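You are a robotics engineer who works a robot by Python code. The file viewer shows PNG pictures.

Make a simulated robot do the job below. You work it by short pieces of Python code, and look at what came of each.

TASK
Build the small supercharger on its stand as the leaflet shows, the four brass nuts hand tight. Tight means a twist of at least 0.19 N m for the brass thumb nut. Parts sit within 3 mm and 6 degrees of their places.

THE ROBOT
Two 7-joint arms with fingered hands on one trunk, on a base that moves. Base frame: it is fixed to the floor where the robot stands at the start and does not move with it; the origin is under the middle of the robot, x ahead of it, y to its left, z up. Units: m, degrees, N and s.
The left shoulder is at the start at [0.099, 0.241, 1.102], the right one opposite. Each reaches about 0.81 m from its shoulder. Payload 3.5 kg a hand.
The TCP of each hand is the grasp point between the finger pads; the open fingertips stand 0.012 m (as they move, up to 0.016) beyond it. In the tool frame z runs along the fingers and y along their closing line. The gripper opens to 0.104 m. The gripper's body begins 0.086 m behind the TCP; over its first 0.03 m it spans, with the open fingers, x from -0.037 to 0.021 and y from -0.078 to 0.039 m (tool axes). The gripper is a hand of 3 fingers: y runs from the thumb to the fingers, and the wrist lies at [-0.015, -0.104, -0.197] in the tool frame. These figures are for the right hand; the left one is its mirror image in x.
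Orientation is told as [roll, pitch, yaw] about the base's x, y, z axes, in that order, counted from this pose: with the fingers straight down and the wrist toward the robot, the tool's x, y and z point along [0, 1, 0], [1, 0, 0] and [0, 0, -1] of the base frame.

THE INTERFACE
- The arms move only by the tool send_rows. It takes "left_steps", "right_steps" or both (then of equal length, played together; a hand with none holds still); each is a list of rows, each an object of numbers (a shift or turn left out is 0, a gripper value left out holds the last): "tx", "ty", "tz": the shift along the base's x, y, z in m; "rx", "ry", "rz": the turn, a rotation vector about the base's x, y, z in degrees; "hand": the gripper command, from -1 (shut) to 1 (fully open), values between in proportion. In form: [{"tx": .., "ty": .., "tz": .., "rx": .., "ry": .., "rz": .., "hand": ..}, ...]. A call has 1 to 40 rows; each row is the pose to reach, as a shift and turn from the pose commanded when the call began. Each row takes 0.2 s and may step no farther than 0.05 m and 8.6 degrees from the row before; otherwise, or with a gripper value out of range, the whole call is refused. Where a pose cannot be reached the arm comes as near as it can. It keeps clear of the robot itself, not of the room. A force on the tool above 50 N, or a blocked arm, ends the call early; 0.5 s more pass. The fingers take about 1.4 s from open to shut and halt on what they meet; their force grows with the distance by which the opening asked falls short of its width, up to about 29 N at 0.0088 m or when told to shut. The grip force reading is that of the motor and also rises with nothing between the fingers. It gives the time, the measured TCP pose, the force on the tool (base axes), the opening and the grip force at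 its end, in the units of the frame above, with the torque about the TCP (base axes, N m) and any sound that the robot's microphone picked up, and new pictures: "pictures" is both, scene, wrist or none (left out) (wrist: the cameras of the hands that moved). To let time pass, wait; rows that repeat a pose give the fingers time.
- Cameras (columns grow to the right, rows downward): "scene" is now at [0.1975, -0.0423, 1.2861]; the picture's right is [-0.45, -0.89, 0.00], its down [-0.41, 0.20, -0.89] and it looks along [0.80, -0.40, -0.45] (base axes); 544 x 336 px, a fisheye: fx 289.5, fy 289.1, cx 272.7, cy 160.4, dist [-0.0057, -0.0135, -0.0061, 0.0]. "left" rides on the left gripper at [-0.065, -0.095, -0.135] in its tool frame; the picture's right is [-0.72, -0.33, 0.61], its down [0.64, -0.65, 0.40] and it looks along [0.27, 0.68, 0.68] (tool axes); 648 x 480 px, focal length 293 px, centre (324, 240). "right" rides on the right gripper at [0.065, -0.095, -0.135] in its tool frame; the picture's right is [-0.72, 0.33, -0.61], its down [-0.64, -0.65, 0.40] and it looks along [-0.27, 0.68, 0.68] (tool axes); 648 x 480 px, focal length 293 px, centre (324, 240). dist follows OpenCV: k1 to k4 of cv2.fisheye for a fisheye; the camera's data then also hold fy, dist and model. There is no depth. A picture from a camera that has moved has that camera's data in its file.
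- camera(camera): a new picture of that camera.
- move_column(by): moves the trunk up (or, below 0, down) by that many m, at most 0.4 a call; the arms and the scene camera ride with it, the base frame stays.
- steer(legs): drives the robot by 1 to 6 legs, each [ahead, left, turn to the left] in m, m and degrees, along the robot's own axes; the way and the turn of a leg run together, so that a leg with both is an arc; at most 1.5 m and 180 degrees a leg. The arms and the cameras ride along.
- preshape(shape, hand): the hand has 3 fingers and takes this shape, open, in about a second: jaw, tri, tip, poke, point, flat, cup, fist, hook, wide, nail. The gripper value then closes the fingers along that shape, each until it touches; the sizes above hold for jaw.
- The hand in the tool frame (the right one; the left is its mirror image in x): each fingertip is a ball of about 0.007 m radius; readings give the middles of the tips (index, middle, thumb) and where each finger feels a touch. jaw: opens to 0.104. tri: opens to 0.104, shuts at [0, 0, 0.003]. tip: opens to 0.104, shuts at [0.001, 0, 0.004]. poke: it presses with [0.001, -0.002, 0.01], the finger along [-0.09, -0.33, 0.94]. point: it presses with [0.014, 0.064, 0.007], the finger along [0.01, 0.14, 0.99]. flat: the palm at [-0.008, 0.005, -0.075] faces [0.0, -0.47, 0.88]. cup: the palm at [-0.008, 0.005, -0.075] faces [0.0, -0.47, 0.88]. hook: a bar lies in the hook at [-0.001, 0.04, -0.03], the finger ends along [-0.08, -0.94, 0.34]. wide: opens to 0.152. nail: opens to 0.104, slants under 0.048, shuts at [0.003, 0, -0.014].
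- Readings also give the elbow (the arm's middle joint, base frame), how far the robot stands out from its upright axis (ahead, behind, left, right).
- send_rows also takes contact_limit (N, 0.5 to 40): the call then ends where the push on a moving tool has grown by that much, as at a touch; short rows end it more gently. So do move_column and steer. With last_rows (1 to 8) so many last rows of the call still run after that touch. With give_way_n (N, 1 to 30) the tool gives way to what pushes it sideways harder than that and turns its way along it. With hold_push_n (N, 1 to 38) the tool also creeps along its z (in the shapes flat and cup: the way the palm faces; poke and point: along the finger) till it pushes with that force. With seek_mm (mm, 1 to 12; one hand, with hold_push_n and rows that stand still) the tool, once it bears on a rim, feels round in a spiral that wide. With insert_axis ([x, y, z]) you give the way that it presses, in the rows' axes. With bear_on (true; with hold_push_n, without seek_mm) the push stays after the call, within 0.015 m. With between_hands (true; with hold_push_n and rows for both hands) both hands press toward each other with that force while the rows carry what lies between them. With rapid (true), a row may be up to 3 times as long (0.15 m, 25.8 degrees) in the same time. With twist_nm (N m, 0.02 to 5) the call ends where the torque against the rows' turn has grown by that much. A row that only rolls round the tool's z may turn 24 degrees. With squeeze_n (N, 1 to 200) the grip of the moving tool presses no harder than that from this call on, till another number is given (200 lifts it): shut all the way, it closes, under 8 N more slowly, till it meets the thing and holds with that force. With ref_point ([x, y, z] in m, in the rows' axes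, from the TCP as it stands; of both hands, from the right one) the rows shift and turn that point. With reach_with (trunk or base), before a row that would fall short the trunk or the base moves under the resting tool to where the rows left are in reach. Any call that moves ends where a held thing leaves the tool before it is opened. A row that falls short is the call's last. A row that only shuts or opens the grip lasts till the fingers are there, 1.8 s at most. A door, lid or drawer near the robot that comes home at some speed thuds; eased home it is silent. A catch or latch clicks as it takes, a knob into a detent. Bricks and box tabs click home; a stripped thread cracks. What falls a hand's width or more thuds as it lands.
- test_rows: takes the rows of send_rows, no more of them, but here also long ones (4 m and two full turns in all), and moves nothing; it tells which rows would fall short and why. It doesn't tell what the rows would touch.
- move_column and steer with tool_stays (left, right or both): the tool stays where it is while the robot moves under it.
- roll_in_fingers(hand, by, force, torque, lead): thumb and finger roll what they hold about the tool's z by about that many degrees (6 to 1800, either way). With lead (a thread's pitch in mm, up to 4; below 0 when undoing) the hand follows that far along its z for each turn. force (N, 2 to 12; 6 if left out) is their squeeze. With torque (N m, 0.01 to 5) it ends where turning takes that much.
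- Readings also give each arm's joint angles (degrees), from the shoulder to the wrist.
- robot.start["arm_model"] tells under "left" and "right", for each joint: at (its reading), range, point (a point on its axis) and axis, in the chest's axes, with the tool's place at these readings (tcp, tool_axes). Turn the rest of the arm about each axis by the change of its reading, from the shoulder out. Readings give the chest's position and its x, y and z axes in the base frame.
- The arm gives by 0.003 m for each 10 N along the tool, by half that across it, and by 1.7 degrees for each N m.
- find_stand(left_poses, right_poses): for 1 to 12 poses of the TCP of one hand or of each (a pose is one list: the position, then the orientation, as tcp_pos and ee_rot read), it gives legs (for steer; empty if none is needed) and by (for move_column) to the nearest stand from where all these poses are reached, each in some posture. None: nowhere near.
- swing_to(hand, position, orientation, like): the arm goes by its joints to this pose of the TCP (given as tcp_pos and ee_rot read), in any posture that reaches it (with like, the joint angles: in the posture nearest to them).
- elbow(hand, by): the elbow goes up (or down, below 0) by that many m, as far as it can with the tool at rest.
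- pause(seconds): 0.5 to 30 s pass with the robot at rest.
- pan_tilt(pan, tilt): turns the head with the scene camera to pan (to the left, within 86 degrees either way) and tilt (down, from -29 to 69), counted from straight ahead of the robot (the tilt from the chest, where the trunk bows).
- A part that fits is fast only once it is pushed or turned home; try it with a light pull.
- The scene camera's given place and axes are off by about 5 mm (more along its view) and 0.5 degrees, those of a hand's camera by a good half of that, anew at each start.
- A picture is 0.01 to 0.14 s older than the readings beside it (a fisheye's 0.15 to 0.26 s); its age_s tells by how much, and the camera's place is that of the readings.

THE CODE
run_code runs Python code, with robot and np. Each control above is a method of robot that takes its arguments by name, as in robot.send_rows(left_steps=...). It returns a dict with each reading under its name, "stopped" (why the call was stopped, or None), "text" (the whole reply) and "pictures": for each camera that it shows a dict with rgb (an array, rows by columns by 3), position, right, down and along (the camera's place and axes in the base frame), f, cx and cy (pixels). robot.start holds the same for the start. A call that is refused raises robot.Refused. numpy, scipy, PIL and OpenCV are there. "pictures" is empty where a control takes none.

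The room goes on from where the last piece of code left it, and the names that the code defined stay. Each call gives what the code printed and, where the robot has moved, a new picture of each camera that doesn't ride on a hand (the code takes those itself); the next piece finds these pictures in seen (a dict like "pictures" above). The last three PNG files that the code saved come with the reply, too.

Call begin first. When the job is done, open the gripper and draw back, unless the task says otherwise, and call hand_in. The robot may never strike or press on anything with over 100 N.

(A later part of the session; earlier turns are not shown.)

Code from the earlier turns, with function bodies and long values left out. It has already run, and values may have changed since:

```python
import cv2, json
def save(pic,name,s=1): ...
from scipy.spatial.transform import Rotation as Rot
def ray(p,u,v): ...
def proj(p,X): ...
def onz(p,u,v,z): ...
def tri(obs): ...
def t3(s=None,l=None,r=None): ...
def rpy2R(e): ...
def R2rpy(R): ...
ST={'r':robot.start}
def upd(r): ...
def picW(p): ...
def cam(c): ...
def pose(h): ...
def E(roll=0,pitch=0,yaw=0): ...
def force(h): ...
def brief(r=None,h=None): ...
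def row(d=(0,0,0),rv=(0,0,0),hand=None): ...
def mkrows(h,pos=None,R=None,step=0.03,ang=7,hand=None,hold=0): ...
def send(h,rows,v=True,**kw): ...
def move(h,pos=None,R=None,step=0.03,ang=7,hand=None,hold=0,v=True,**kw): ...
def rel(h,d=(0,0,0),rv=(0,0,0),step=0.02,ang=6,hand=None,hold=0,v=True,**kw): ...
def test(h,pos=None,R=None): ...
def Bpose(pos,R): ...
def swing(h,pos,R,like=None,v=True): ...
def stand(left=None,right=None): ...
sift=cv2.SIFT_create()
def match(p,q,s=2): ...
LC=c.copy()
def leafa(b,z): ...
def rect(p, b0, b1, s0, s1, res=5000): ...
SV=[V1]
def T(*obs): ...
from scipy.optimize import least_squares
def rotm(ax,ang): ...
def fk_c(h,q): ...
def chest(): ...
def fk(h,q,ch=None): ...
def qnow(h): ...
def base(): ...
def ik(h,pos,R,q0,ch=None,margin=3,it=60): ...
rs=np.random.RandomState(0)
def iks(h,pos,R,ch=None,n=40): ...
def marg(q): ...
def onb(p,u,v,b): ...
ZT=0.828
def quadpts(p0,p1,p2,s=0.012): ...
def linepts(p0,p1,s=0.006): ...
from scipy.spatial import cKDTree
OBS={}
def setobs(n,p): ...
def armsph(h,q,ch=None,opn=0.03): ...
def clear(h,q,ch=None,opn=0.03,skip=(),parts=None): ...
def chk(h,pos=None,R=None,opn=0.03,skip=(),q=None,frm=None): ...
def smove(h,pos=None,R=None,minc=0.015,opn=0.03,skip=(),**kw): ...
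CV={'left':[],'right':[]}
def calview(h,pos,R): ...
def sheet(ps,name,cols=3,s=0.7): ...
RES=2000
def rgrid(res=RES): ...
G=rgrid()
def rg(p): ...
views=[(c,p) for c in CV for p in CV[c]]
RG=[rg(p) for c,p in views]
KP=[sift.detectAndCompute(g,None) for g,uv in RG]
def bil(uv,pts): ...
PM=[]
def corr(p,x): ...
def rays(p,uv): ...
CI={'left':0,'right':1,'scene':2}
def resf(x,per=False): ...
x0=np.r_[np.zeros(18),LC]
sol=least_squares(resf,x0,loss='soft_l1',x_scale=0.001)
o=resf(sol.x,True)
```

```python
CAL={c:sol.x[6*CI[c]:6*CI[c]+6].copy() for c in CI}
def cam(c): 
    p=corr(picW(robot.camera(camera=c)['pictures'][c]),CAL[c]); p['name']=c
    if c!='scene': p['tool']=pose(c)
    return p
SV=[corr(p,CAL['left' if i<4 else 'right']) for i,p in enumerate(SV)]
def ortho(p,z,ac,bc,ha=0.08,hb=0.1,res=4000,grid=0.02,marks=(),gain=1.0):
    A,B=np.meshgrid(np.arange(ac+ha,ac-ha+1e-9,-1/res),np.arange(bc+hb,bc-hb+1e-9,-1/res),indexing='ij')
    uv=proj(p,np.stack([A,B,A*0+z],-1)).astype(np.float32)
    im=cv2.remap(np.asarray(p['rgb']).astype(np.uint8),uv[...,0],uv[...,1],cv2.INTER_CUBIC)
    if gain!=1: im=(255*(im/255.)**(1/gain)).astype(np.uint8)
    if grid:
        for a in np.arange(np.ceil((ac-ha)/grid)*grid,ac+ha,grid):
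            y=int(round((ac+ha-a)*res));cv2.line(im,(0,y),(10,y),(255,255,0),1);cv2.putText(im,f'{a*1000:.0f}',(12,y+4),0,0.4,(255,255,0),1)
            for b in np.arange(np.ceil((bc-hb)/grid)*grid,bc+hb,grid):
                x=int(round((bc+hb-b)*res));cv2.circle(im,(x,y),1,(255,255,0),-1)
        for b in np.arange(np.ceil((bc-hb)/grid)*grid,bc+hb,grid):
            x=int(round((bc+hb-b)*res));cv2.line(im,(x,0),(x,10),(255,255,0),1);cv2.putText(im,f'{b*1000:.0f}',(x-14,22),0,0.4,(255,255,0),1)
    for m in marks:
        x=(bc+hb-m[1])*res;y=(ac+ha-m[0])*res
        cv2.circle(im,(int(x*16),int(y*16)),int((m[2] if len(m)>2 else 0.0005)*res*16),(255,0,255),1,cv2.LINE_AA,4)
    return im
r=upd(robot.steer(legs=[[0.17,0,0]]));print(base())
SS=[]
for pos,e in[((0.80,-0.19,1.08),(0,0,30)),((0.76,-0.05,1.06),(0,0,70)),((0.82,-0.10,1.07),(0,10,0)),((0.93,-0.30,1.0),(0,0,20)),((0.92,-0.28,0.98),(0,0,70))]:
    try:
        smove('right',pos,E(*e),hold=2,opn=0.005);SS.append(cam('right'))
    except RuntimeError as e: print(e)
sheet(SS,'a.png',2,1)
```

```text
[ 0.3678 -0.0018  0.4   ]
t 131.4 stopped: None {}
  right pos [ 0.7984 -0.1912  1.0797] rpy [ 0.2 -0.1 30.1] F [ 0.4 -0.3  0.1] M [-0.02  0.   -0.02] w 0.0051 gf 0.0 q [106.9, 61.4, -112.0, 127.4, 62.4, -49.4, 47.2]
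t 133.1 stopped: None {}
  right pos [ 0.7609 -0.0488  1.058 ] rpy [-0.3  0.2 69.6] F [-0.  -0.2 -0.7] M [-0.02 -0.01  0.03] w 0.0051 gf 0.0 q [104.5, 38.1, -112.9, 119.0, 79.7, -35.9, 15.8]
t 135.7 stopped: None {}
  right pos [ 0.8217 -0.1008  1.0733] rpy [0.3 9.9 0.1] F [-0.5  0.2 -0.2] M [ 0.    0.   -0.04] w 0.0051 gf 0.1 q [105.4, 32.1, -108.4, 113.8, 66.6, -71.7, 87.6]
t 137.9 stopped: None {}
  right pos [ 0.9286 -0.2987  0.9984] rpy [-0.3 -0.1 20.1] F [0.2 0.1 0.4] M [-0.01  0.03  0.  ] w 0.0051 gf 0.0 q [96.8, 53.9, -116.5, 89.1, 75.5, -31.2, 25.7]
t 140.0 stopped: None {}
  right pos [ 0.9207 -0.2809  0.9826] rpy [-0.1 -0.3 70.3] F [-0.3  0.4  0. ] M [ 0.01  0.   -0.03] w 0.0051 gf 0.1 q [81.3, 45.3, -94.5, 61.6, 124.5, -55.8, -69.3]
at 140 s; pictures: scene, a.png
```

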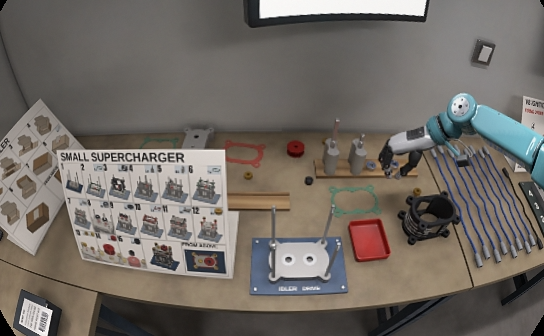

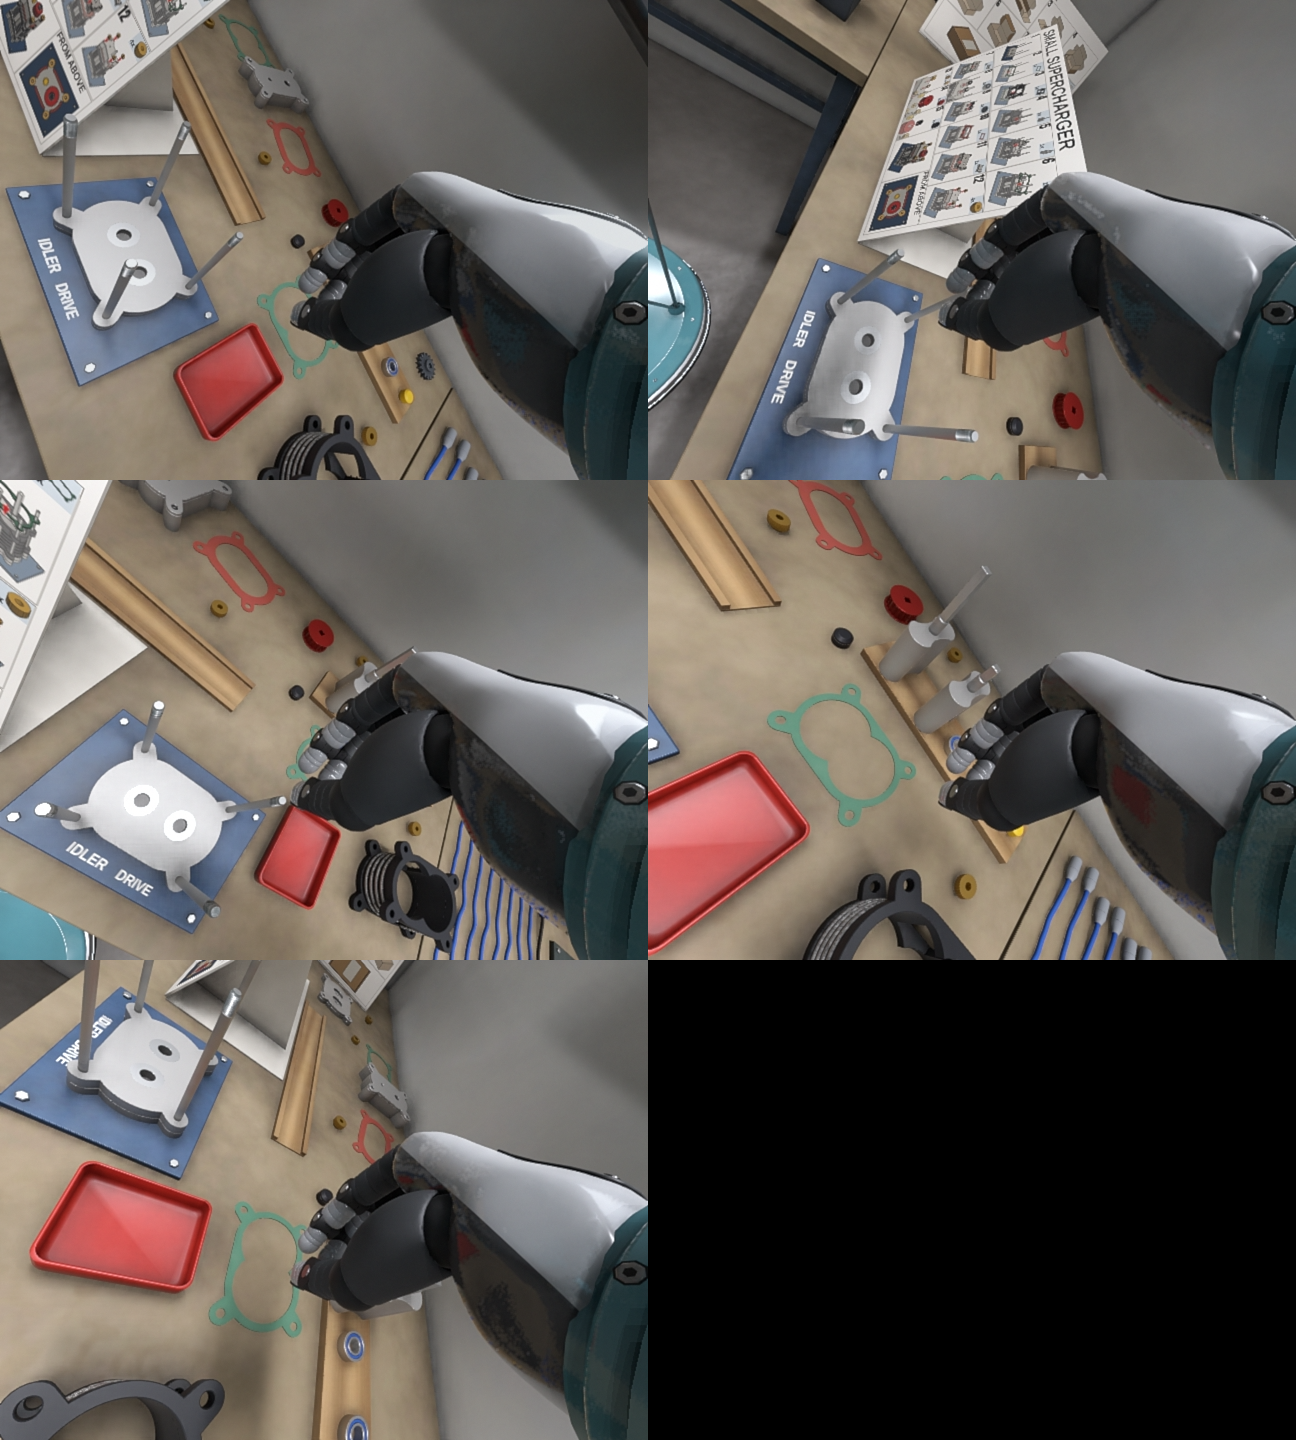

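```python
def T1(*obs): return tri(list(obs))
s=SS
print('idler',T1((s[0],123.5,235),(s[1],868-648,340),(s[2],142,800-480),(s[4],164.5,1050-960)))
print('drive',T1((s[1],856.5-648,386.5),(s[2],179.5,825.5-480),(s[4],148,1075-960)))
print('FL top',T1((s[0],71,117),(s[1],901-648,253),(s[2],43,809-480)))
print('FR top',T1((s[0],132,263),(s[1],858-648,427),(s[2],214,912-480)))
print('BL top',T1((s[0],189,123),(s[2],159,705-480)))
print('BR top',T1((s[0],239,235),(s[1],976-648,437),(s[2],282,800-480),(s[4],234,993-960)))
print('g NL',T1((s[0],264,301),(s[3],780-648,720-480),(s[4],242,1211-960)))
print('g NR',T1((s[0],299,372),(s[3],848-648,816-480),(s[4],220,1316-960)))
print('g FR',T1((s[3],906-648,772-480),(s[4],292,1328-960)))
sheet([ortho(s[3],0.829,0.965,-0.235,0.07,0.08),ortho(s[4],0.829,0.965,-0.235,0.07,0.08),ortho(s[1],0.854,0.775,-0.06,0.07,0.08),ortho(s[2],0.854,0.775,-0.06,0.07,0.08)],'a.png',2,1)
```

```text
idler (array([ 0.7815, -0.0343,  0.851 ]), [0.3, 0.6, 0.3, 0.0])
drive (array([ 0.7813, -0.0817,  0.8507]), [0.4, 0.9, 0.6])
FL top (array([ 0.7397, -0.0004,  1.0012]), [0.5, 0.3, 0.4])
FR top (array([ 0.7382, -0.1155,  0.9992]), [1.3, 0.4, 1.0])
BL top (array([ 0.8231, -0.0019,  1.0036]), [1.3, 1.3])
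BR top (array([ 0.8225, -0.1168,  0.9992]), [0.8, 1.5, 0.6, 1.6])
g NL (array([ 0.925 , -0.1723,  0.8226]), [1.3, 1.6, 2.0])
g NR (array([ 0.9288, -0.2885,  0.8197]), [1.0, 2.2, 1.2])
g FR (array([ 1.0161, -0.2853,  0.8119]), [0.6, 0.6])
at 140 s; pictures: a.png
```

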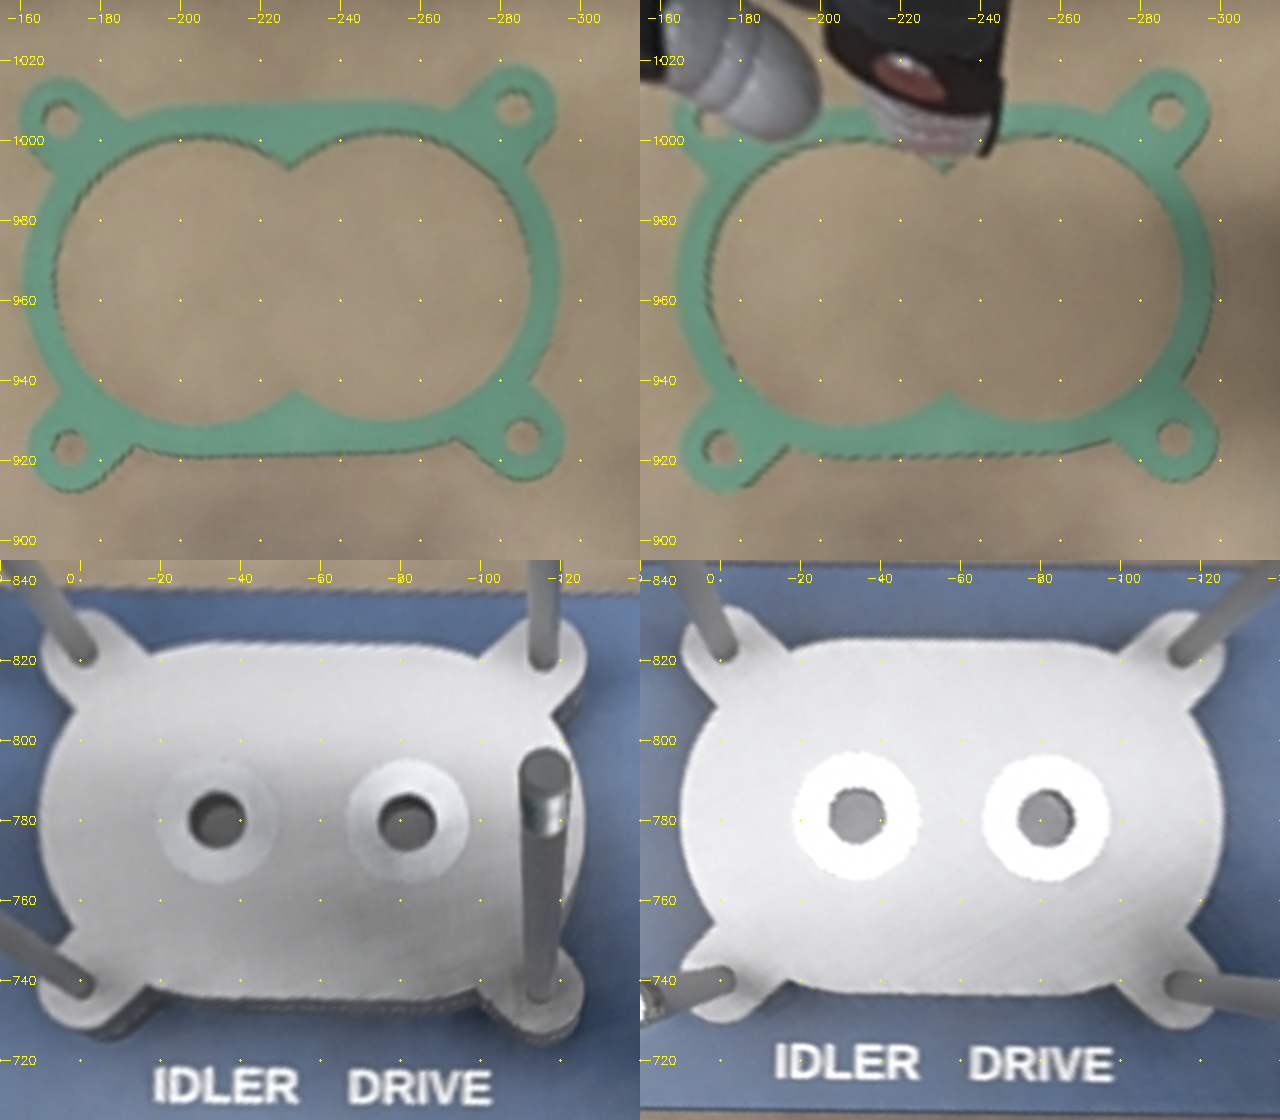

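```python
ZT=0.821
smove('right',(0.90,-0.25,1.0),E(0,0,0),opn=0.05)
r=upd(robot.preshape(shape='nail',hand='right'));print(r['right_fingertips'],r['right_width'])
def grip(h,w=None,val=None,n=1,v=True,**kw):
    val=val if val is not None else w/0.104*2-1
    r=send(h,[row(hand=val)]*n,v=False,**kw)
    if v:print('w',r[h+'_width'],'gf',r[h+'_finger_force'],'tips',r[h+'_fingertips'],{k:v for k,v in r.items() if 'touch' in k or 'feel' in k})
    return r
ims=[]
for w in(0.06,0.048,0.035,0.025,0.015,0.008,0.0):
    grip('right',w);ims.append(cam('right'))
print(r.keys())
sheet([p['rgb'][150:450,180:480] for p in ims[2:]],'a.png',3,1.5)
```

```text
t 142.8 stopped: None {}
  right pos [ 0.9012 -0.2501  0.9987] rpy [ 0.2  0.3 -0.4] F [0.2 0.4 0.1] M [-0.06 -0.02  0.03] w 0.0051 gf 0.0 q [96.8, 50.0, -115.6, 103.6, 47.8, -50.5, 75.1]
[[0.0012, 0.0583, 0.0018], [-0.0079, -0.0049, -0.0451], [-0.0007, -0.0578, 0.0019]] 0.0976
w 0.0604 gf 0.1 tips [[0.0003, 0.0375, -0.0047], [-0.0089, -0.0043, -0.0476], [-0.0002, -0.0372, -0.0064]] {}
w 0.0479 gf 0.1 tips [[0.0009, 0.0306, -0.0137], [-0.0089, -0.0043, -0.0476], [0.0011, -0.0317, -0.0139]] {}
w 0.0348 gf 0.1 tips [[0.0023, 0.0249, -0.0138], [-0.0089, -0.0043, -0.0476], [0.0024, -0.0253, -0.015]] {}
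w 0.0248 gf 0.2 tips [[0.0017, 0.0205, -0.013], [-0.0089, -0.0043, -0.0476], [0.0016, -0.0202, -0.0151]] {}
w 0.0156 gf 0.0 tips [[0.0031, 0.0154, -0.0135], [-0.0089, -0.0043, -0.0476], [0.0031, -0.0156, -0.0161]] {}
w 0.0066 gf 0.1 tips [[0.0027, 0.0113, -0.013], [-0.0089, -0.0043, -0.0476], [0.0029, -0.0111, -0.0155]] {}
w 0.0 gf 29.4 tips [[0.004, 0.0037, -0.013], [-0.0088, -0.0042, -0.0488], [0.0019, -0.0061, -0.0149]] {}
dict_keys(['stopped', 'text', 'time', 'left_tcp_pos', 'left_ee_rot', 'left_wrist_force', 'left_moment', 'left_width', 'left_finger_force', 'left_shape', 'left_fingertips', 'left_joint angles', 'left_elbow', 'right_tcp_pos', 'right_ee_rot', 'right_wrist_force', 'right_moment', 'right_width', 'right_finger_force', 'right_shape', 'right_fingertips', 'right_joint angles', 'right_elbow', 'trunk travel left (down, up)', 'robot x, y, heading', 'stands out', 'chest position', 'chest axes', 'head pan, tilt', 'pictures'])
at 152 s; pictures: scene, a.png
```

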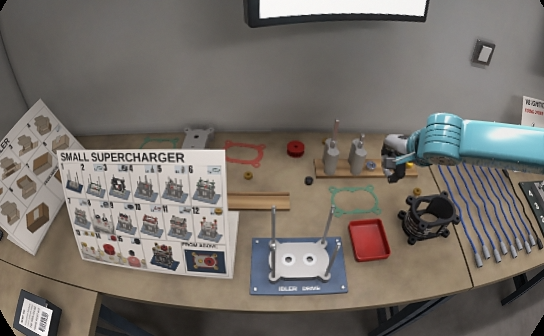

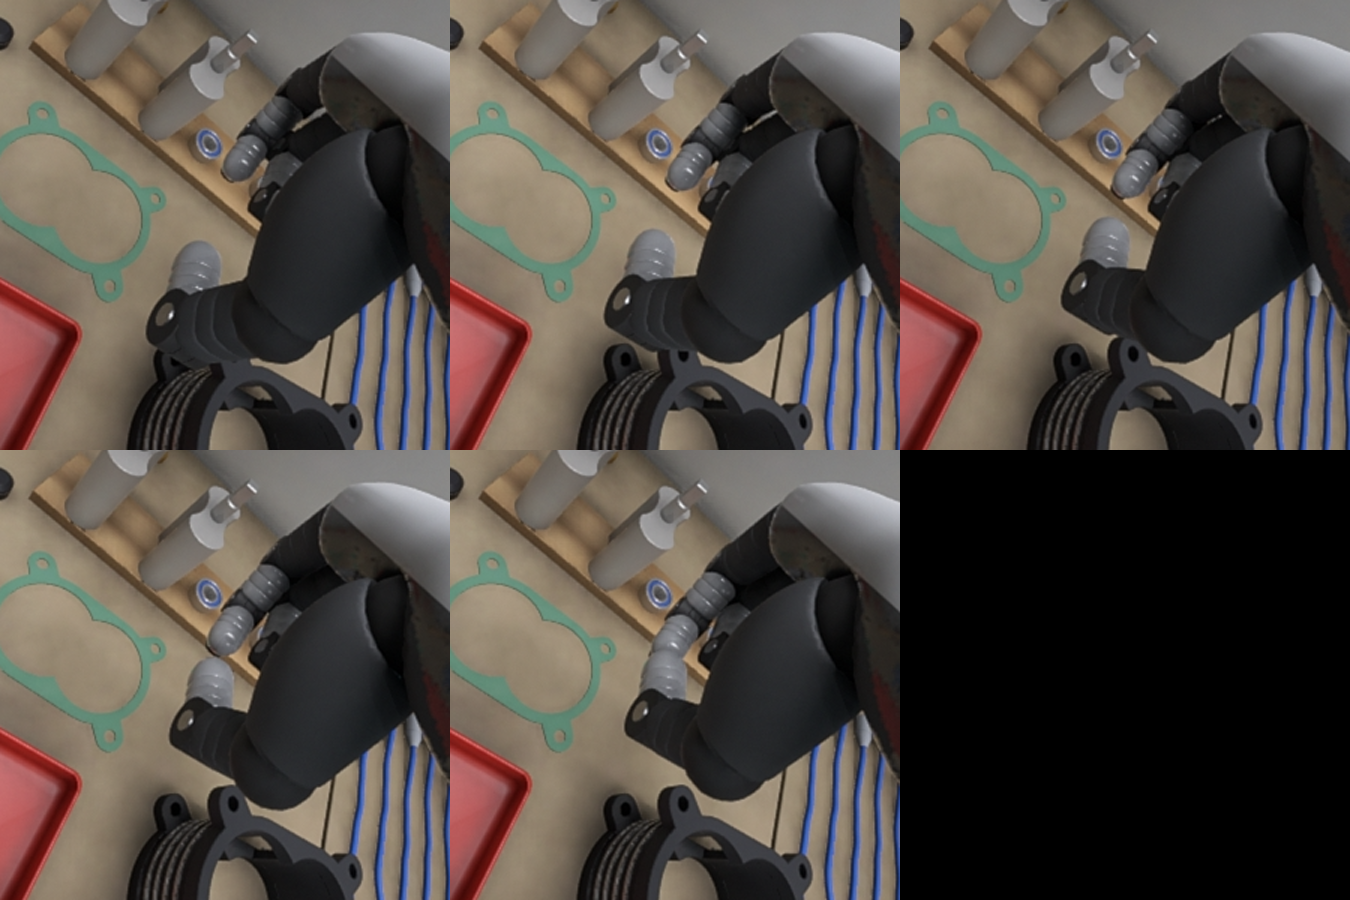

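```python
CT={}
for h in('left','right'):
    p=cam(h);t,R=pose(h)
    CT[h]=(R.T@(p['position']-t),R.T@np.stack([p['right'],p['down'],p['along']],1))
print(CT)
def other(h): return 'left' if h=='right' else 'right'
def set_other(h):
    o=other(h);S=armsph(o,qnow(o),opn=ST['r'][o+'_width']/2);P=[]
    dirs=np.array([[1,0,0],[-1,0,0],[0,1,0],[0,-1,0],[0,0,1],[0,0,-1]]+[[a,b,c] for a in(-.577,.577) for b in(-.577,.577) for c in(-.577,.577)])
    for n,x,r in S:P.append(x+dirs*r)
    setobs('other',np.concatenate(P))
    c,Rc=chest();g=np.array([[0.15,y,z] for y in np.arange(-0.12,0.121,0.02) for z in np.arange(-0.4,0.3,0.02)])
    OBS['chest_']=None;del OBS['chest_'];ST['chestpts']=cKDTree(c+g@Rc.T)
_clear=clear
def clear(h,q,ch=None,opn=0.03,skip=(),parts=None):
    out=_clear(h,q,ch,opn,skip,parts)
    if ch is None and 'chestpts' in ST and 'chest' not in skip:
        S=[s for s in armsph(h,q,ch,opn) if s[0]!='up'];d=ST['chestpts'].query(np.array([s[1] for s in S]))[0]-np.array([s[2] for s in S]);i=d.argmin()
        out=sorted(out+[(round(float(d[i]),3),'chest',S[i][0])])
    return out
_chk=chk
def chk(h,*a,**k):
    set_other(h);return _chk(h,*a,**k)
def lookposes(h,target,campos,px=None):
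    px=px or ((450,170) if h=='left' else (198,170))
    dc=np.array([(px[0]-324)/293.4,(px[1]-240)/293.4,1]);dc/=np.linalg.norm(dc);dt=CT[h][1]@dc
    dw=np.array(target,float)-np.array(campos,float);dw/=np.linalg.norm(dw)
    R1=Rot.align_vectors([dw],[dt])[0].as_matrix();out=[]
    for ro in range(0,360,15):
        R=rotm(dw,np.radians(ro))@R1;out.append((np.array(campos)-R@CT[h][0],R))
    return out
def look(h,target,campos,px=None,minc=0.025,go=True,via=None,skip=()):
    set_other(h);c=[];q0=qnow(h);R0_=pose(h)[1]
    for pos,R in lookposes(h,target,campos,px):
        an=np.degrees(Rot.from_matrix(R@R0_.T).magnitude())
        if an>130:continue
        q,e=ik(h,pos,R,q0)
        if e>1e-3:continue
        cl=clear(h,q,opn=ST['r'][h+'_width']/2,skip=skip)[0]
        if cl[0]<minc:continue
        c.append((min(cl[0],0.06)*1000+min(marg(q),25)-an*0.3,pos,R))
    for s,pos,R in sorted(c,key=lambda x:-x[0]):
        w,e,q=chk(h,pos,R,opn=ST['r'][h+'_width']/2,skip=skip)
        if w[0]>=minc and e<0.003:
            if not go: print(pos,R2rpy(R),w,q);return pos,R
            move(h,pos,R,hold=2,v=False);print('look',pose(h)[0],R2rpy(pose(h)[1]).round(),w,qnow(h));return cam(h)
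    print('no look pose',len(c));return None
def zoom(p,X,half=60,s=5,marks=(),gain=1.0,lines=()):
    c=proj(p,X) if len(X)==3 else np.array(X,float);u0,v0=int(round(c[0]))-half,int(round(c[1]))-half
    M=np.array([[s,0,-u0*s],[0,s,-v0*s]],float)
    im=cv2.warpAffine(np.asarray(p['rgb']).astype(np.uint8),M,(2*half*s,2*half*s),flags=cv2.INTER_CUBIC)
    if gain!=1: im=(255*(im/255.)**(1/gain)).astype(np.uint8)
    for u in range((u0//20+1)*20,u0+2*half,20):
        x=(u-u0)*s;cv2.line(im,(x,0),(x,8),(255,255,0),1);cv2.putText(im,str(u),(x-12,20),0,0.4,(255,255,0),1)
    for v in range((v0//20+1)*20,v0+2*half,20):
        y=(v-v0)*s;cv2.line(im,(0,y),(8,y),(255,255,0),1);cv2.putText(im,str(v),(10,y+4),0,0.4,(255,255,0),1)
    for m in marks:
        c=(proj(p,m)-[u0,v0])*s;cv2.drawMarker(im,(int(round(c[0])),int(round(c[1]))),(255,0,255),cv2.MARKER_CROSS,9,1)
    for l in lines:
        c=(proj(p,l)-[u0,v0])*s;cv2.polylines(im,[np.round(c*16).astype(np.int32)],False,(255,0,255),1,cv2.LINE_AA,4)
    return im
def circ(c,r,R=np.eye(3),n=48):
    t=np.linspace(0,2*np.pi,n+1);return np.array(c,float)+np.c_[r*np.cos(t),r*np.sin(t),0*t]@R.T
def tips(h):
    t,R=pose(h);return t+np.array(ST['r'][h+'_fingertips'])@R.T
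grip('right',0.02)
smove('right',(0.80,-0.2,1.12),E(0,0,20),opn=0.02)
smove('left',(0.70,0.28,1.2),E(0,0,-30),opn=0.005)
t,R=pose('right');tg=t+[0,0,0.01]
P=look('left',tg,tg+0.17*R[:,0]+[0,0,0.02])
if P: save(P,'b.png',1);save(zoom(P,tg,80,6,marks=list(tips('right'))+[t]),'a.png')
```

```text
{'left': (array([-0.0634, -0.0886, -0.1308]), array([[-0.7153,  0.6437,  0.2722],
       [-0.3282, -0.6532,  0.6824],
       [ 0.617 ,  0.3988,  0.6784]])), 'right': (array([ 0.0652, -0.0978, -0.1361]), array([[-0.717 , -0.6435, -0.268 ],
       [ 0.3251, -0.6488,  0.688 ],
       [-0.6166,  0.4062,  0.6745]]))}
w 0.0196 gf 0.0 tips [[0.0021, 0.0167, -0.0134], [-0.0088, -0.0042, -0.0477], [0.0019, -0.0182, -0.0154]] {}
t 154.7 stopped: None {}
  right pos [ 0.7997 -0.1965  1.1204] rpy [-0.   0.2 20.2] F [0.2 0.2 0.9] M [0.01 0.04 0.02] w 0.0195 gf 0.0 q [114.7, 60.5, -112.2, 129.7, 64.8, -57.7, 58.0]
t 157.7 stopped: None {}
  left pos [0.7003 0.2813 1.2015] rpy [  0.1   0.2 -30. ] F [-0.7 -0.  -0.3] M [ 0.02 -0.    0.  ] w 0.0044 gf 0.0 q [90.2, 89.8, -63.2, 140.3, 94.2, -70.8, 23.5]
look [ 0.8705 -0.1381  1.1042] [-10. -42. -52.] (0.053, 'other', 'fing') [ 64.2  18.6 -76.8  93.9  27.8 -18.3  42.8]
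at 162 s; pictures: scene, b.png, a.png
```

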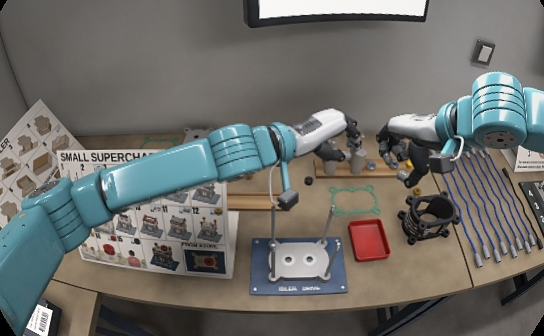

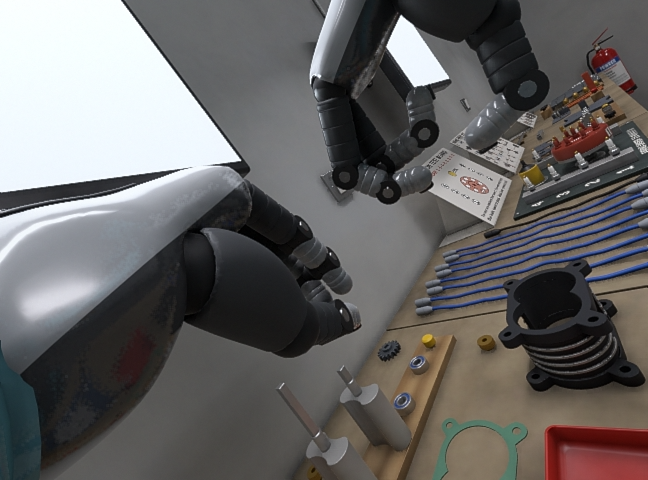

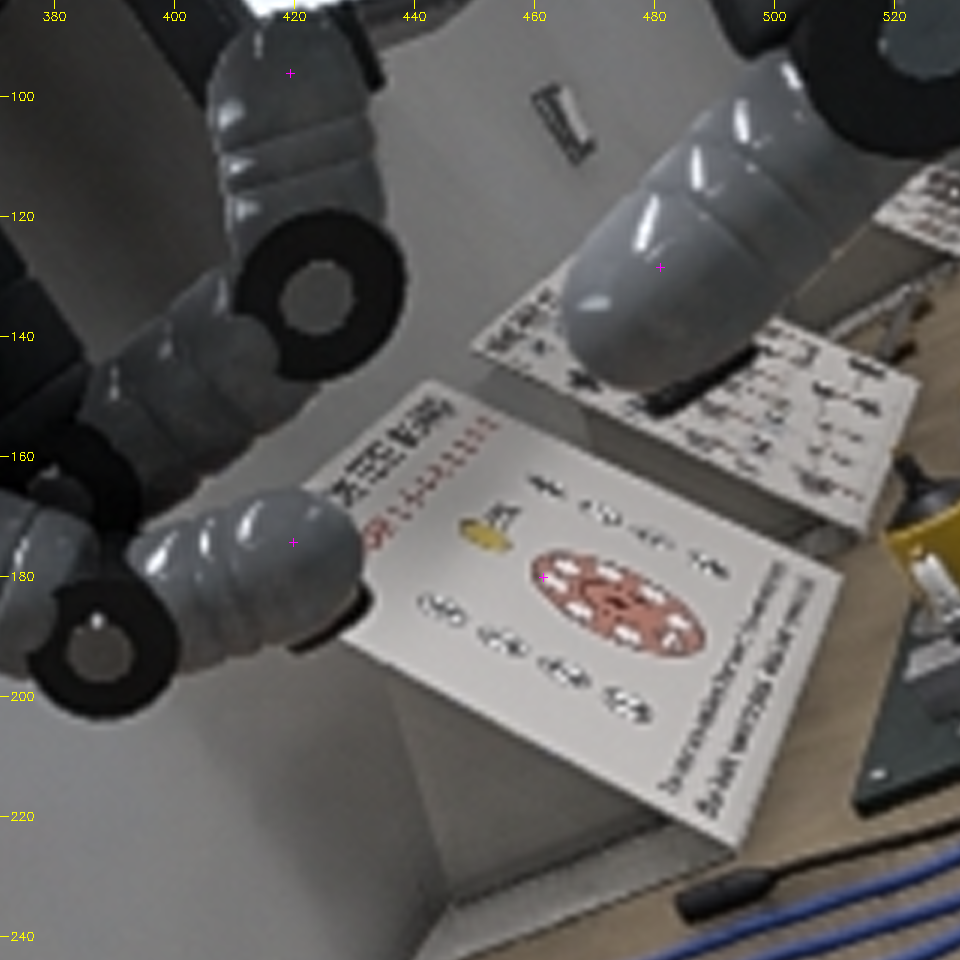

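```python
def onplane(p,u,v,X0,n):
    o,d=ray(p,u,v);return o+d*((np.array(X0)-o)@n)/(d@n)
t,R=pose('right')
for n,uv in dict(thumbnail=(479,152),thumbnailback=(497,143),thumbpad=(465,134),thumbknuckle=(526,89),tk_bottom=(530,110),tk_out=(549,89),idxnail=(432,182),idxnailback=(420,192),idxpad=(431,172),idxDIP=(387,192),DIPbot=(387,204),idxPIP=(346,177),PIPout=(333,180),MCP=(311,78),thumbback=(520,40),thumbback2=(495,8)).items():
    print(n,(R.T@(onplane(P,*uv,t+0.002*R[:,0],R[:,0])-t)*1000).round(1))
s=SS
print('tray far L',T1((s[0],253,324),(s[3],746-648,752-480),(s[4],211,1203-960)),'far R',T1((s[0],283,380),(s[3],810-648,830-480),(s[4],192,1291-960)))
print('rot A top',T1((s[3],986-648,570-480),(SV[2],867/2,317/2),(SV[4],409/2,116/2)),'B top',T1((s[3],995-648,668-480),(SV[2],973/2,272/2),(SV[4],472/2,254/2),(SV[5],381/2,62/2)))
sheet([ortho(SV[4],0.822,1.02,-0.27,0.22,0.25,res=2000,grid=0.05),ortho(SV[2],0.822,1.02,-0.27,0.22,0.25,res=2000,grid=0.05)],'a.png',1,1)
smove('left',(0.70,0.22,1.2),E(0,0,-30),opn=0.005)
```

```text
thumbnail [  2.  -12.1  -6.2]
thumbnailback [  2.  -20.5  -5.1]
thumbpad [  2.  -11.3 -17.6]
thumbknuckle [  2.  -40.9 -18.8]
tk_bottom [  2.  -38.1  -9.7]
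tk_out [  2.  -47.8 -12.9]
idxnail [ 2.  13.8 -6.3]
idxnailback [ 2.  21.8 -5.2]
idxpad [  2.   11.5 -11.1]
idxDIP [  2.   36.6 -15.5]
DIPbot [ 2.  40.4 -9.7]
idxPIP [  2.   51.2 -36.4]
PIPout [  2.   58.8 -39.7]
MCP [  2.   35.3 -91.4]
thumbback [  2.  -48.2 -38. ]
thumbback2 [  2.  -46.8 -55.7]
tray far L (array([ 0.8818, -0.1938,  0.8467]), [0.6, 0.7, 1.1]) far R (array([ 0.8906, -0.2778,  0.8391]), [1.5, 2.4, 2.2])
rot A top (array([ 1.081 , -0.1662,  1.0147]), [1.1, 0.8, 1.8]) B top (array([ 1.0815, -0.2457,  0.9633]), [2.3, 2.1, 2.3, 1.7])
t 164.5 stopped: None {}
  left pos [0.7244 0.1653 1.1857] rpy [ -2.5  -5.8 -33.5] F [0.6 0.2 0. ] M [-0.    0.01 -0.03] w 0.0044 gf 0.0 q [89.0, 68.5, -67.8, 144.1, 75.8, -69.0, 46.2]
at 164 s; pictures: scene, a.png
```

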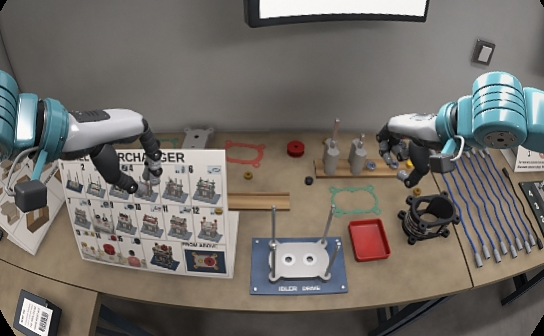

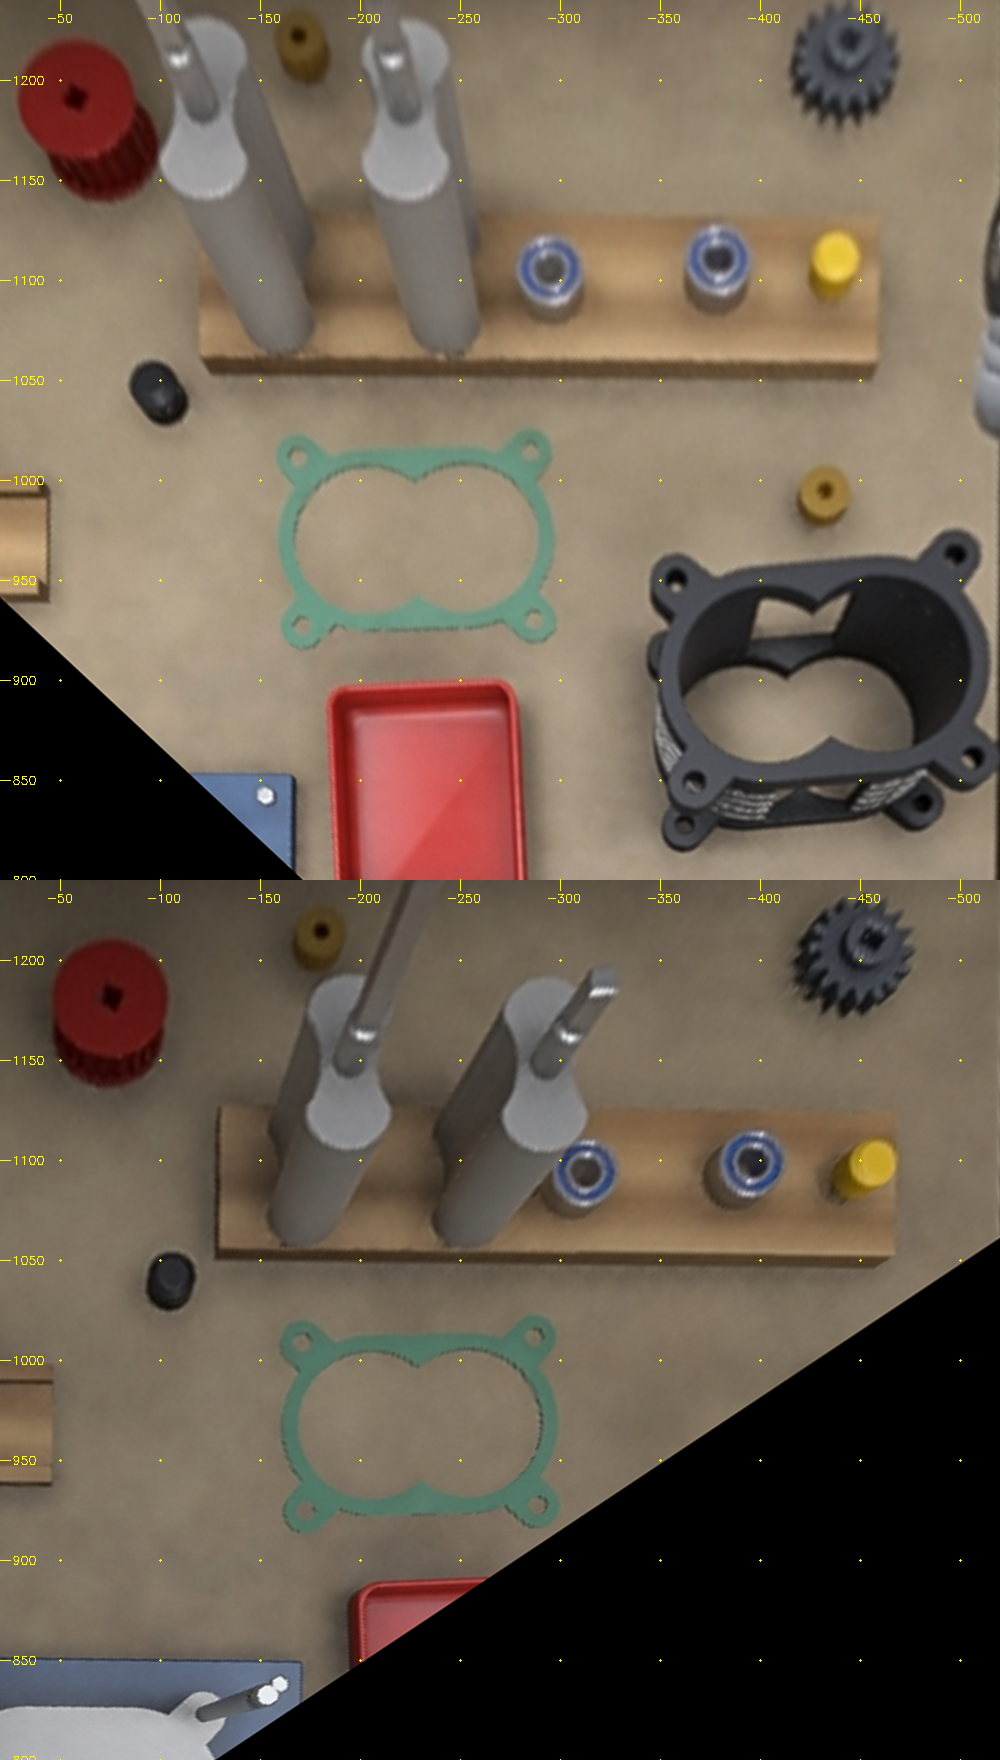

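```python
setobs('rotors',np.r_[linepts((1.082,-0.167,0.84),(1.082,-0.167,1.02)),linepts((1.082,-0.246,0.84),(1.082,-0.246,0.968)),*[linepts((1.046,b,0.84),(1.046,b,0.91)) for b in(-0.167,-0.246)]])
setobs('studs',np.concatenate([linepts((a,b,0.85),(a,b,1.004)) for a in(0.739,0.823) for b in(0.0,-0.116)]))
smove('left',(0.72,0.45,1.28),E(0,0,0),opn=0.005)
smove('right',(0.84,-0.25,1.15),E(0,0,60),opn=0.02)
r=upd(robot.move_column(by=-0.08));print(chest())
r=upd(robot.steer(legs=[[0.08,0,-0.4]]));print(base(),r['stopped'])
brief()
grip('right',0.018)
smove('right',(0.967,-0.165,0.95),E(0,0,90),opn=0.02,hold=2)
P1=cam('right')
smove('right',(0.967,-0.165,0.87),E(0,0,90),opn=0.02,hold=2)
P2=cam('right')
sheet([P1,P2,ortho(P1,0.822,0.965,-0.23,0.06,0.08),ortho(P2,0.822,0.965,-0.23,0.06,0.08)],'a.png',2,1)
```

```text
t 167.1 stopped: None {}
  left pos [0.7185 0.4522 1.2791] rpy [-0.1 -0.1 -0.1] F [0.4 0.2 0.4] M [ 0.   -0.04  0.01] w 0.0044 gf 0.0 q [92.0, 97.1, -51.4, 117.1, 94.2, -88.2, 21.5]
t 168.9 stopped: None {}
  right pos [ 0.84   -0.2512  1.151 ] rpy [ 0.  -0.1 60.1] F [ 0.   0.  -0.3] M [0.02 0.01 0.01] w 0.0195 gf 0.1 q [114.2, 63.1, -108.2, 102.1, 115.6, -54.7, -28.2]
(array([0.4075, 0.0004, 1.2229]), array([[ 0.9935,  0.    ,  0.1138],
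       [-0.0001,  0.9999,  0.0001],
       [-0.1138, -0.0001,  0.9935]]))
[ 0.4473  0.0034 -0.2   ] None
t 172.0 stopped: None {}
  left pos [0.804  0.4484 1.2008] rpy [-0.1  0.  -0.5] F [0.5 0.3 0.7] M [0.02 0.03 0.01] w 0.0044 gf 0.1 q [67.1, 107.7, -29.8, 118.9, 102.0, -77.8, 19.6]
  right pos [ 0.9158 -0.2571  1.0702] rpy [ 0.1  0.  59.6] F [-0.2 -0.1  0.2] M [-0.02  0.02  0.  ] w 0.0195 gf 0.0 q [76.2, 63.6, -55.2, 106.8, 98.5, -73.4, -20.0]
w 0.0192 gf 0.0 tips [[0.0021, 0.0167, -0.0134], [-0.0088, -0.0042, -0.0477], [0.0019, -0.0182, -0.0154]] {}
t 174.2 stopped: None {}
  right pos [ 0.9657 -0.1648  0.9496] rpy [ 0.1 -0.2 90.2] F [-0.2  0.2  0. ] M [ 0.02 -0.   -0.02] w 0.0188 gf 0.1 q [70.6, 37.5, -61.4, 79.3, 98.5, -76.4, -57.2]
t 175.2 stopped: None {}
  right pos [ 0.9705 -0.1678  0.8685] rpy [-0.2  0.4 89.7] F [-1.   0.8  0.6] M [-0.03 -0.07  0.01] w 0.0188 gf 0.1 q [64.4, 34.8, -64.0, 72.0, 96.3, -69.7, -65.3]
at 175 s; pictures: scene, a.png
```

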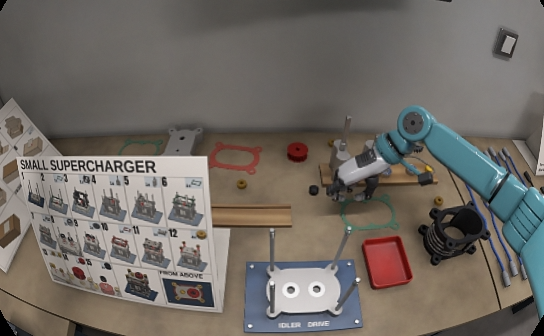

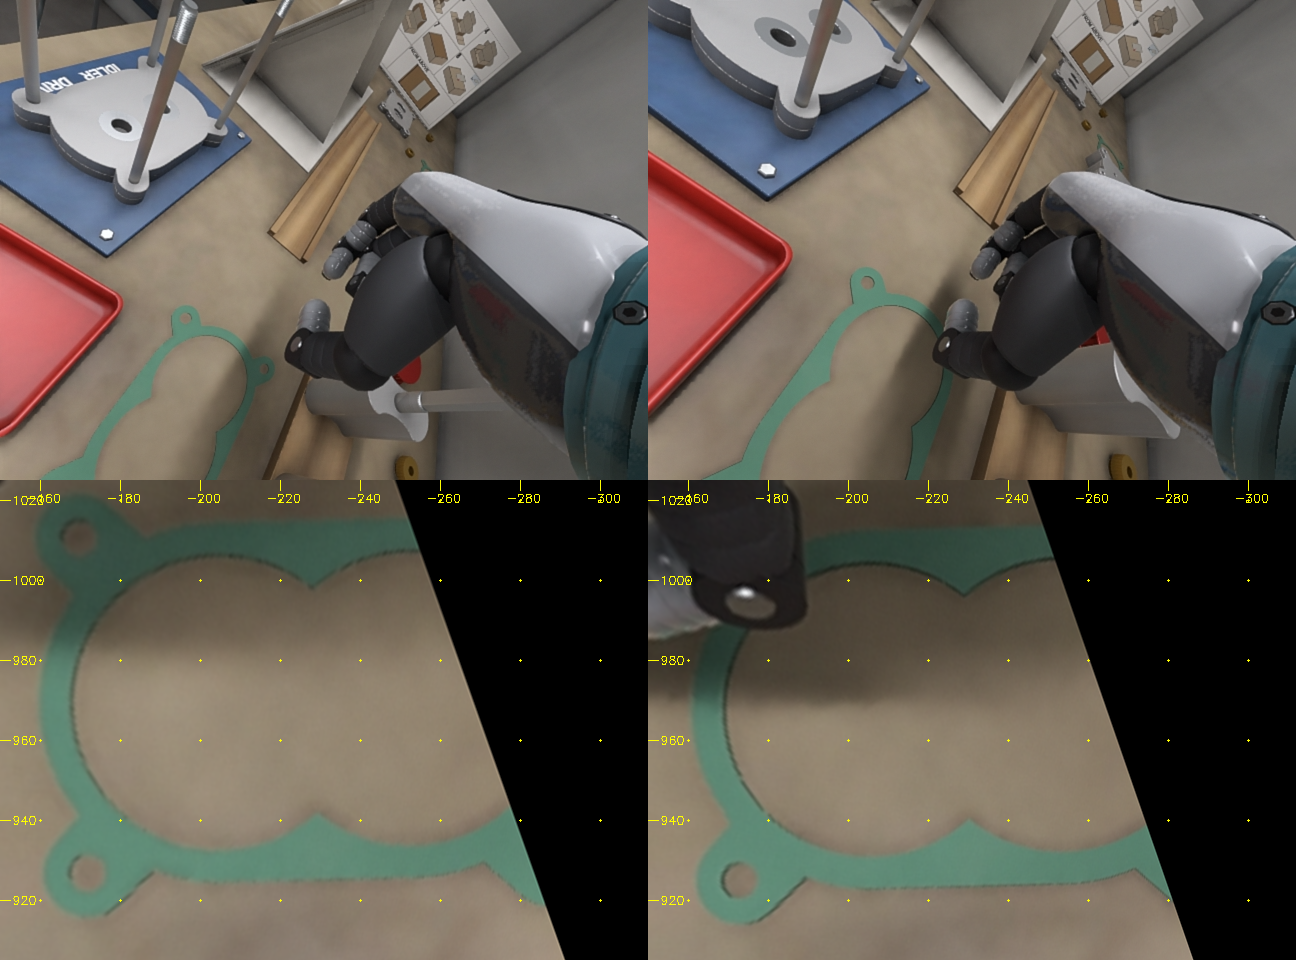

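```python
def gray(im): return cv2.cvtColor(im,cv2.COLOR_RGB2GRAY).astype(np.float32)
def oshift(pa,pb):
    a=ortho(pa,0.822,0.945,-0.195,0.035,0.04,grid=0).astype(np.float32);b=ortho(pb,0.822,0.945,-0.195,0.035,0.04,grid=0).astype(np.float32)
    a=a[...,1]-a[...,0];b=b[...,1]-b[...,0]
    W=np.eye(2,3,dtype=np.float32)
    for g in(31,5): _,W=cv2.findTransformECC(a,b,W,cv2.MOTION_TRANSLATION,(3,100,1e-6),None,g)
    return np.array([-W[1,2],-W[0,2]])/4
p0=pose('right')[0];cmd=np.zeros(3)
for d in[(0,0,0),(2,0,0),(2,0,0),(-2,0,0),(-2,0,0),(-2,0,0),(0,2,0),(0,2,0),(0,-2,0),(0,-2,0),(0,0,5),(0,0,-5),(0,0,0),(1,0,0),(1,0,0)]:
    rel('right',np.array(d)/1000,hold=1,v=False);cmd+=d
    p=cam('right');pf=dict(P2);pf['rgb']=p['rgb']
    t,R=pose('right')
    print('cmd',cmd,'read',((t-p0)*1000).round(1),R2rpy(R).round(1),'img',(-oshift(P2,pf)).round(1),'noise',oshift(P2,p).round(1),'fk',((fk('right',qnow('right'))[0]-p0)*1000).round(1))
```

```text
cmd [0. 0. 0.] read [0.4 0.1 0.4] [-0.2  0.4 89.7] img [ 0.  -0.1] noise [0.3 0.3] fk [-0.7 -0.8  1.3]
cmd [2. 0. 0.] read [-0.2  0.7  0.6] [-0.2  0.4 89.7] img [1.  0.6] noise [-0.7  0.9] fk [-0.5  0.3  1. ]
cmd [4. 0. 0.] read [2.2 0.3 2.4] [-0.2  0.4 89.7] img [2.6 0.2] noise [0.9 1.8] fk [ 2.1 -0.6  2.1]
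cmd [2. 0. 0.] read [0.7 0.3 0.6] [-0.2  0.4 89.7] img [1.5 1.1] noise [-0.7  1.1] fk [0.3 0.1 0.9]
cmd [0. 0. 0.] read [0.6 1.7 1.6] [-0.2  0.4 89.7] img [-0.1  1.1] noise [-0.2  0.4] fk [-1.   0.9  1.4]
cmd [-2.  0.  0.] read [-3.5  1.8  1.1] [-0.2  0.4 89.7] img [-2.2  2.7] noise [ 1.6 -0. ] fk [-4.1  2.   1.3]
cmd [-2.  2.  0.] read [-3.   3.2  0.5] [-0.2  0.4 89.7] img [-2.6  3.6] noise [-0.2  0.7] fk [-3.8  2.3  1.5]
cmd [-2.  4.  0.] read [-3.7  5.1  1.4] [-0.2  0.4 89.7] img [-2.6  5.2] noise [-0.   1.8] fk [-3.9  4.8  1.4]
cmd [-2.  2.  0.] read [-3.1  2.8 -0.1] [-0.2  0.4 89.7] img [-2.7  3.9] noise [1.  1.2] fk [-3.4  2.1  0.6]
cmd [-2.  0.  0.] read [-3.8  1.8  1.1] [-0.2  0.4 89.7] img [-2.7  1.9] noise [0.6 1.4] fk [-3.4  0.5  1.2]
cmd [-2.  0.  5.] read [-4.3  0.7  6.7] [-0.3  0.4 89.7] img [-2.2  3.2] noise [0.9 2.8] fk [-4.   0.9  5.5]
cmd [-2.  0.  0.] read [-3.6  3.3  2.3] [-0.2  0.4 89.7] img [-2.6  2.6] noise [1.1 0.2] fk [-3.   1.   1.4]
cmd [-2.  0.  0.] read [-3.7  3.4  2.3] [-0.2  0.4 89.7] img [-2.7  2.4] noise [1.1 0.5] fk [-3.8  1.   0.7]
cmd [-1.  0.  0.] read [-3.6  3.3  2.4] [-0.2  0.4 89.7] img [-2.6  2.3] noise [1.1 0.5] fk [-3.8  1.   0.7]
cmd [0. 0. 0.] read [-1.4  1.5  1.3] [-0.2  0.4 89.7] img [-1.7  2. ] noise [0.2 0.7] fk [-2.9  1.2  0.7]
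at 183 s; pictures: scene
```

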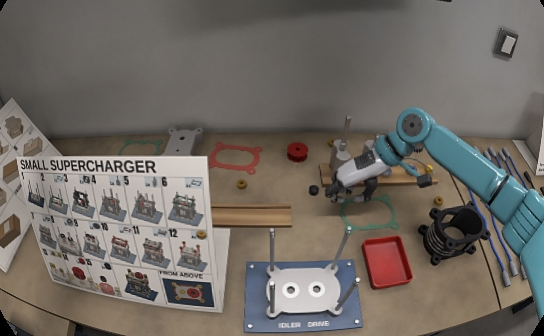

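```python
move('right',(0.9705,-0.165,0.835),E(0,0,91.5),hold=1)
move('right',(0.9705,-0.165,0.821),E(0,0,91.5),hold=1,contact_limit=4)
r=send('right',[row()]*6,hold_push_n=3);print(r['text'][:300])
P=cam('right');save(zoom(P,pose('right')[0],100,4),'a.png')
```

```text
t 184.0 stopped: None {}
  right pos [ 0.9708 -0.1645  0.8353] rpy [-0.1  0.1 91.5] F [-0.3 -0.2  0. ] M [ 0.02  0.02 -0.03] w 0.0188 gf 0.1 q [62.0, 31.2, -63.6, 65.2, 96.1, -69.1, -71.9]
t 185.2 stopped: None {}
  right pos [ 0.9711 -0.1638  0.8216] rpy [-0.1  0.1 91.5] F [-0.2 -1.7 -1.1] M [-0.01 -0.03 -0.02] w 0.0188 gf 0.2 q [60.9, 30.2, -63.6, 63.0, 95.8, -68.2, -73.8]
t 186.8 stopped: None {}
  right pos [ 0.9705 -0.1637  0.8142] rpy [-0.1  0.  91.4] F [-0.1 -0.3  0.8] M [-0.02  0.03 -0.02] w 0.0188 gf 0.0 q [60.4, 29.5, -63.5, 61.5, 95.7, -67.8, -74.9]
time: 186.8
left_tcp_pos: [0.9013, 0.1894, 1.2014]
left_ee_rot: [-0.1, 0.1, -17.8]
left_wrist_force: [-0.6, -0.4, 0.1]
left_mean force: [-0.16, -0.09, 0.08]
left_moment: [-0.02, -0.02, -0.01]
left_width: 0.0044
left_finger_force: 0.0
left_shape: jaw
left_fingertips: [[-0.0065, 0.0103, 0.0041], [0.01
at 187 s; pictures: scene, a.png
```

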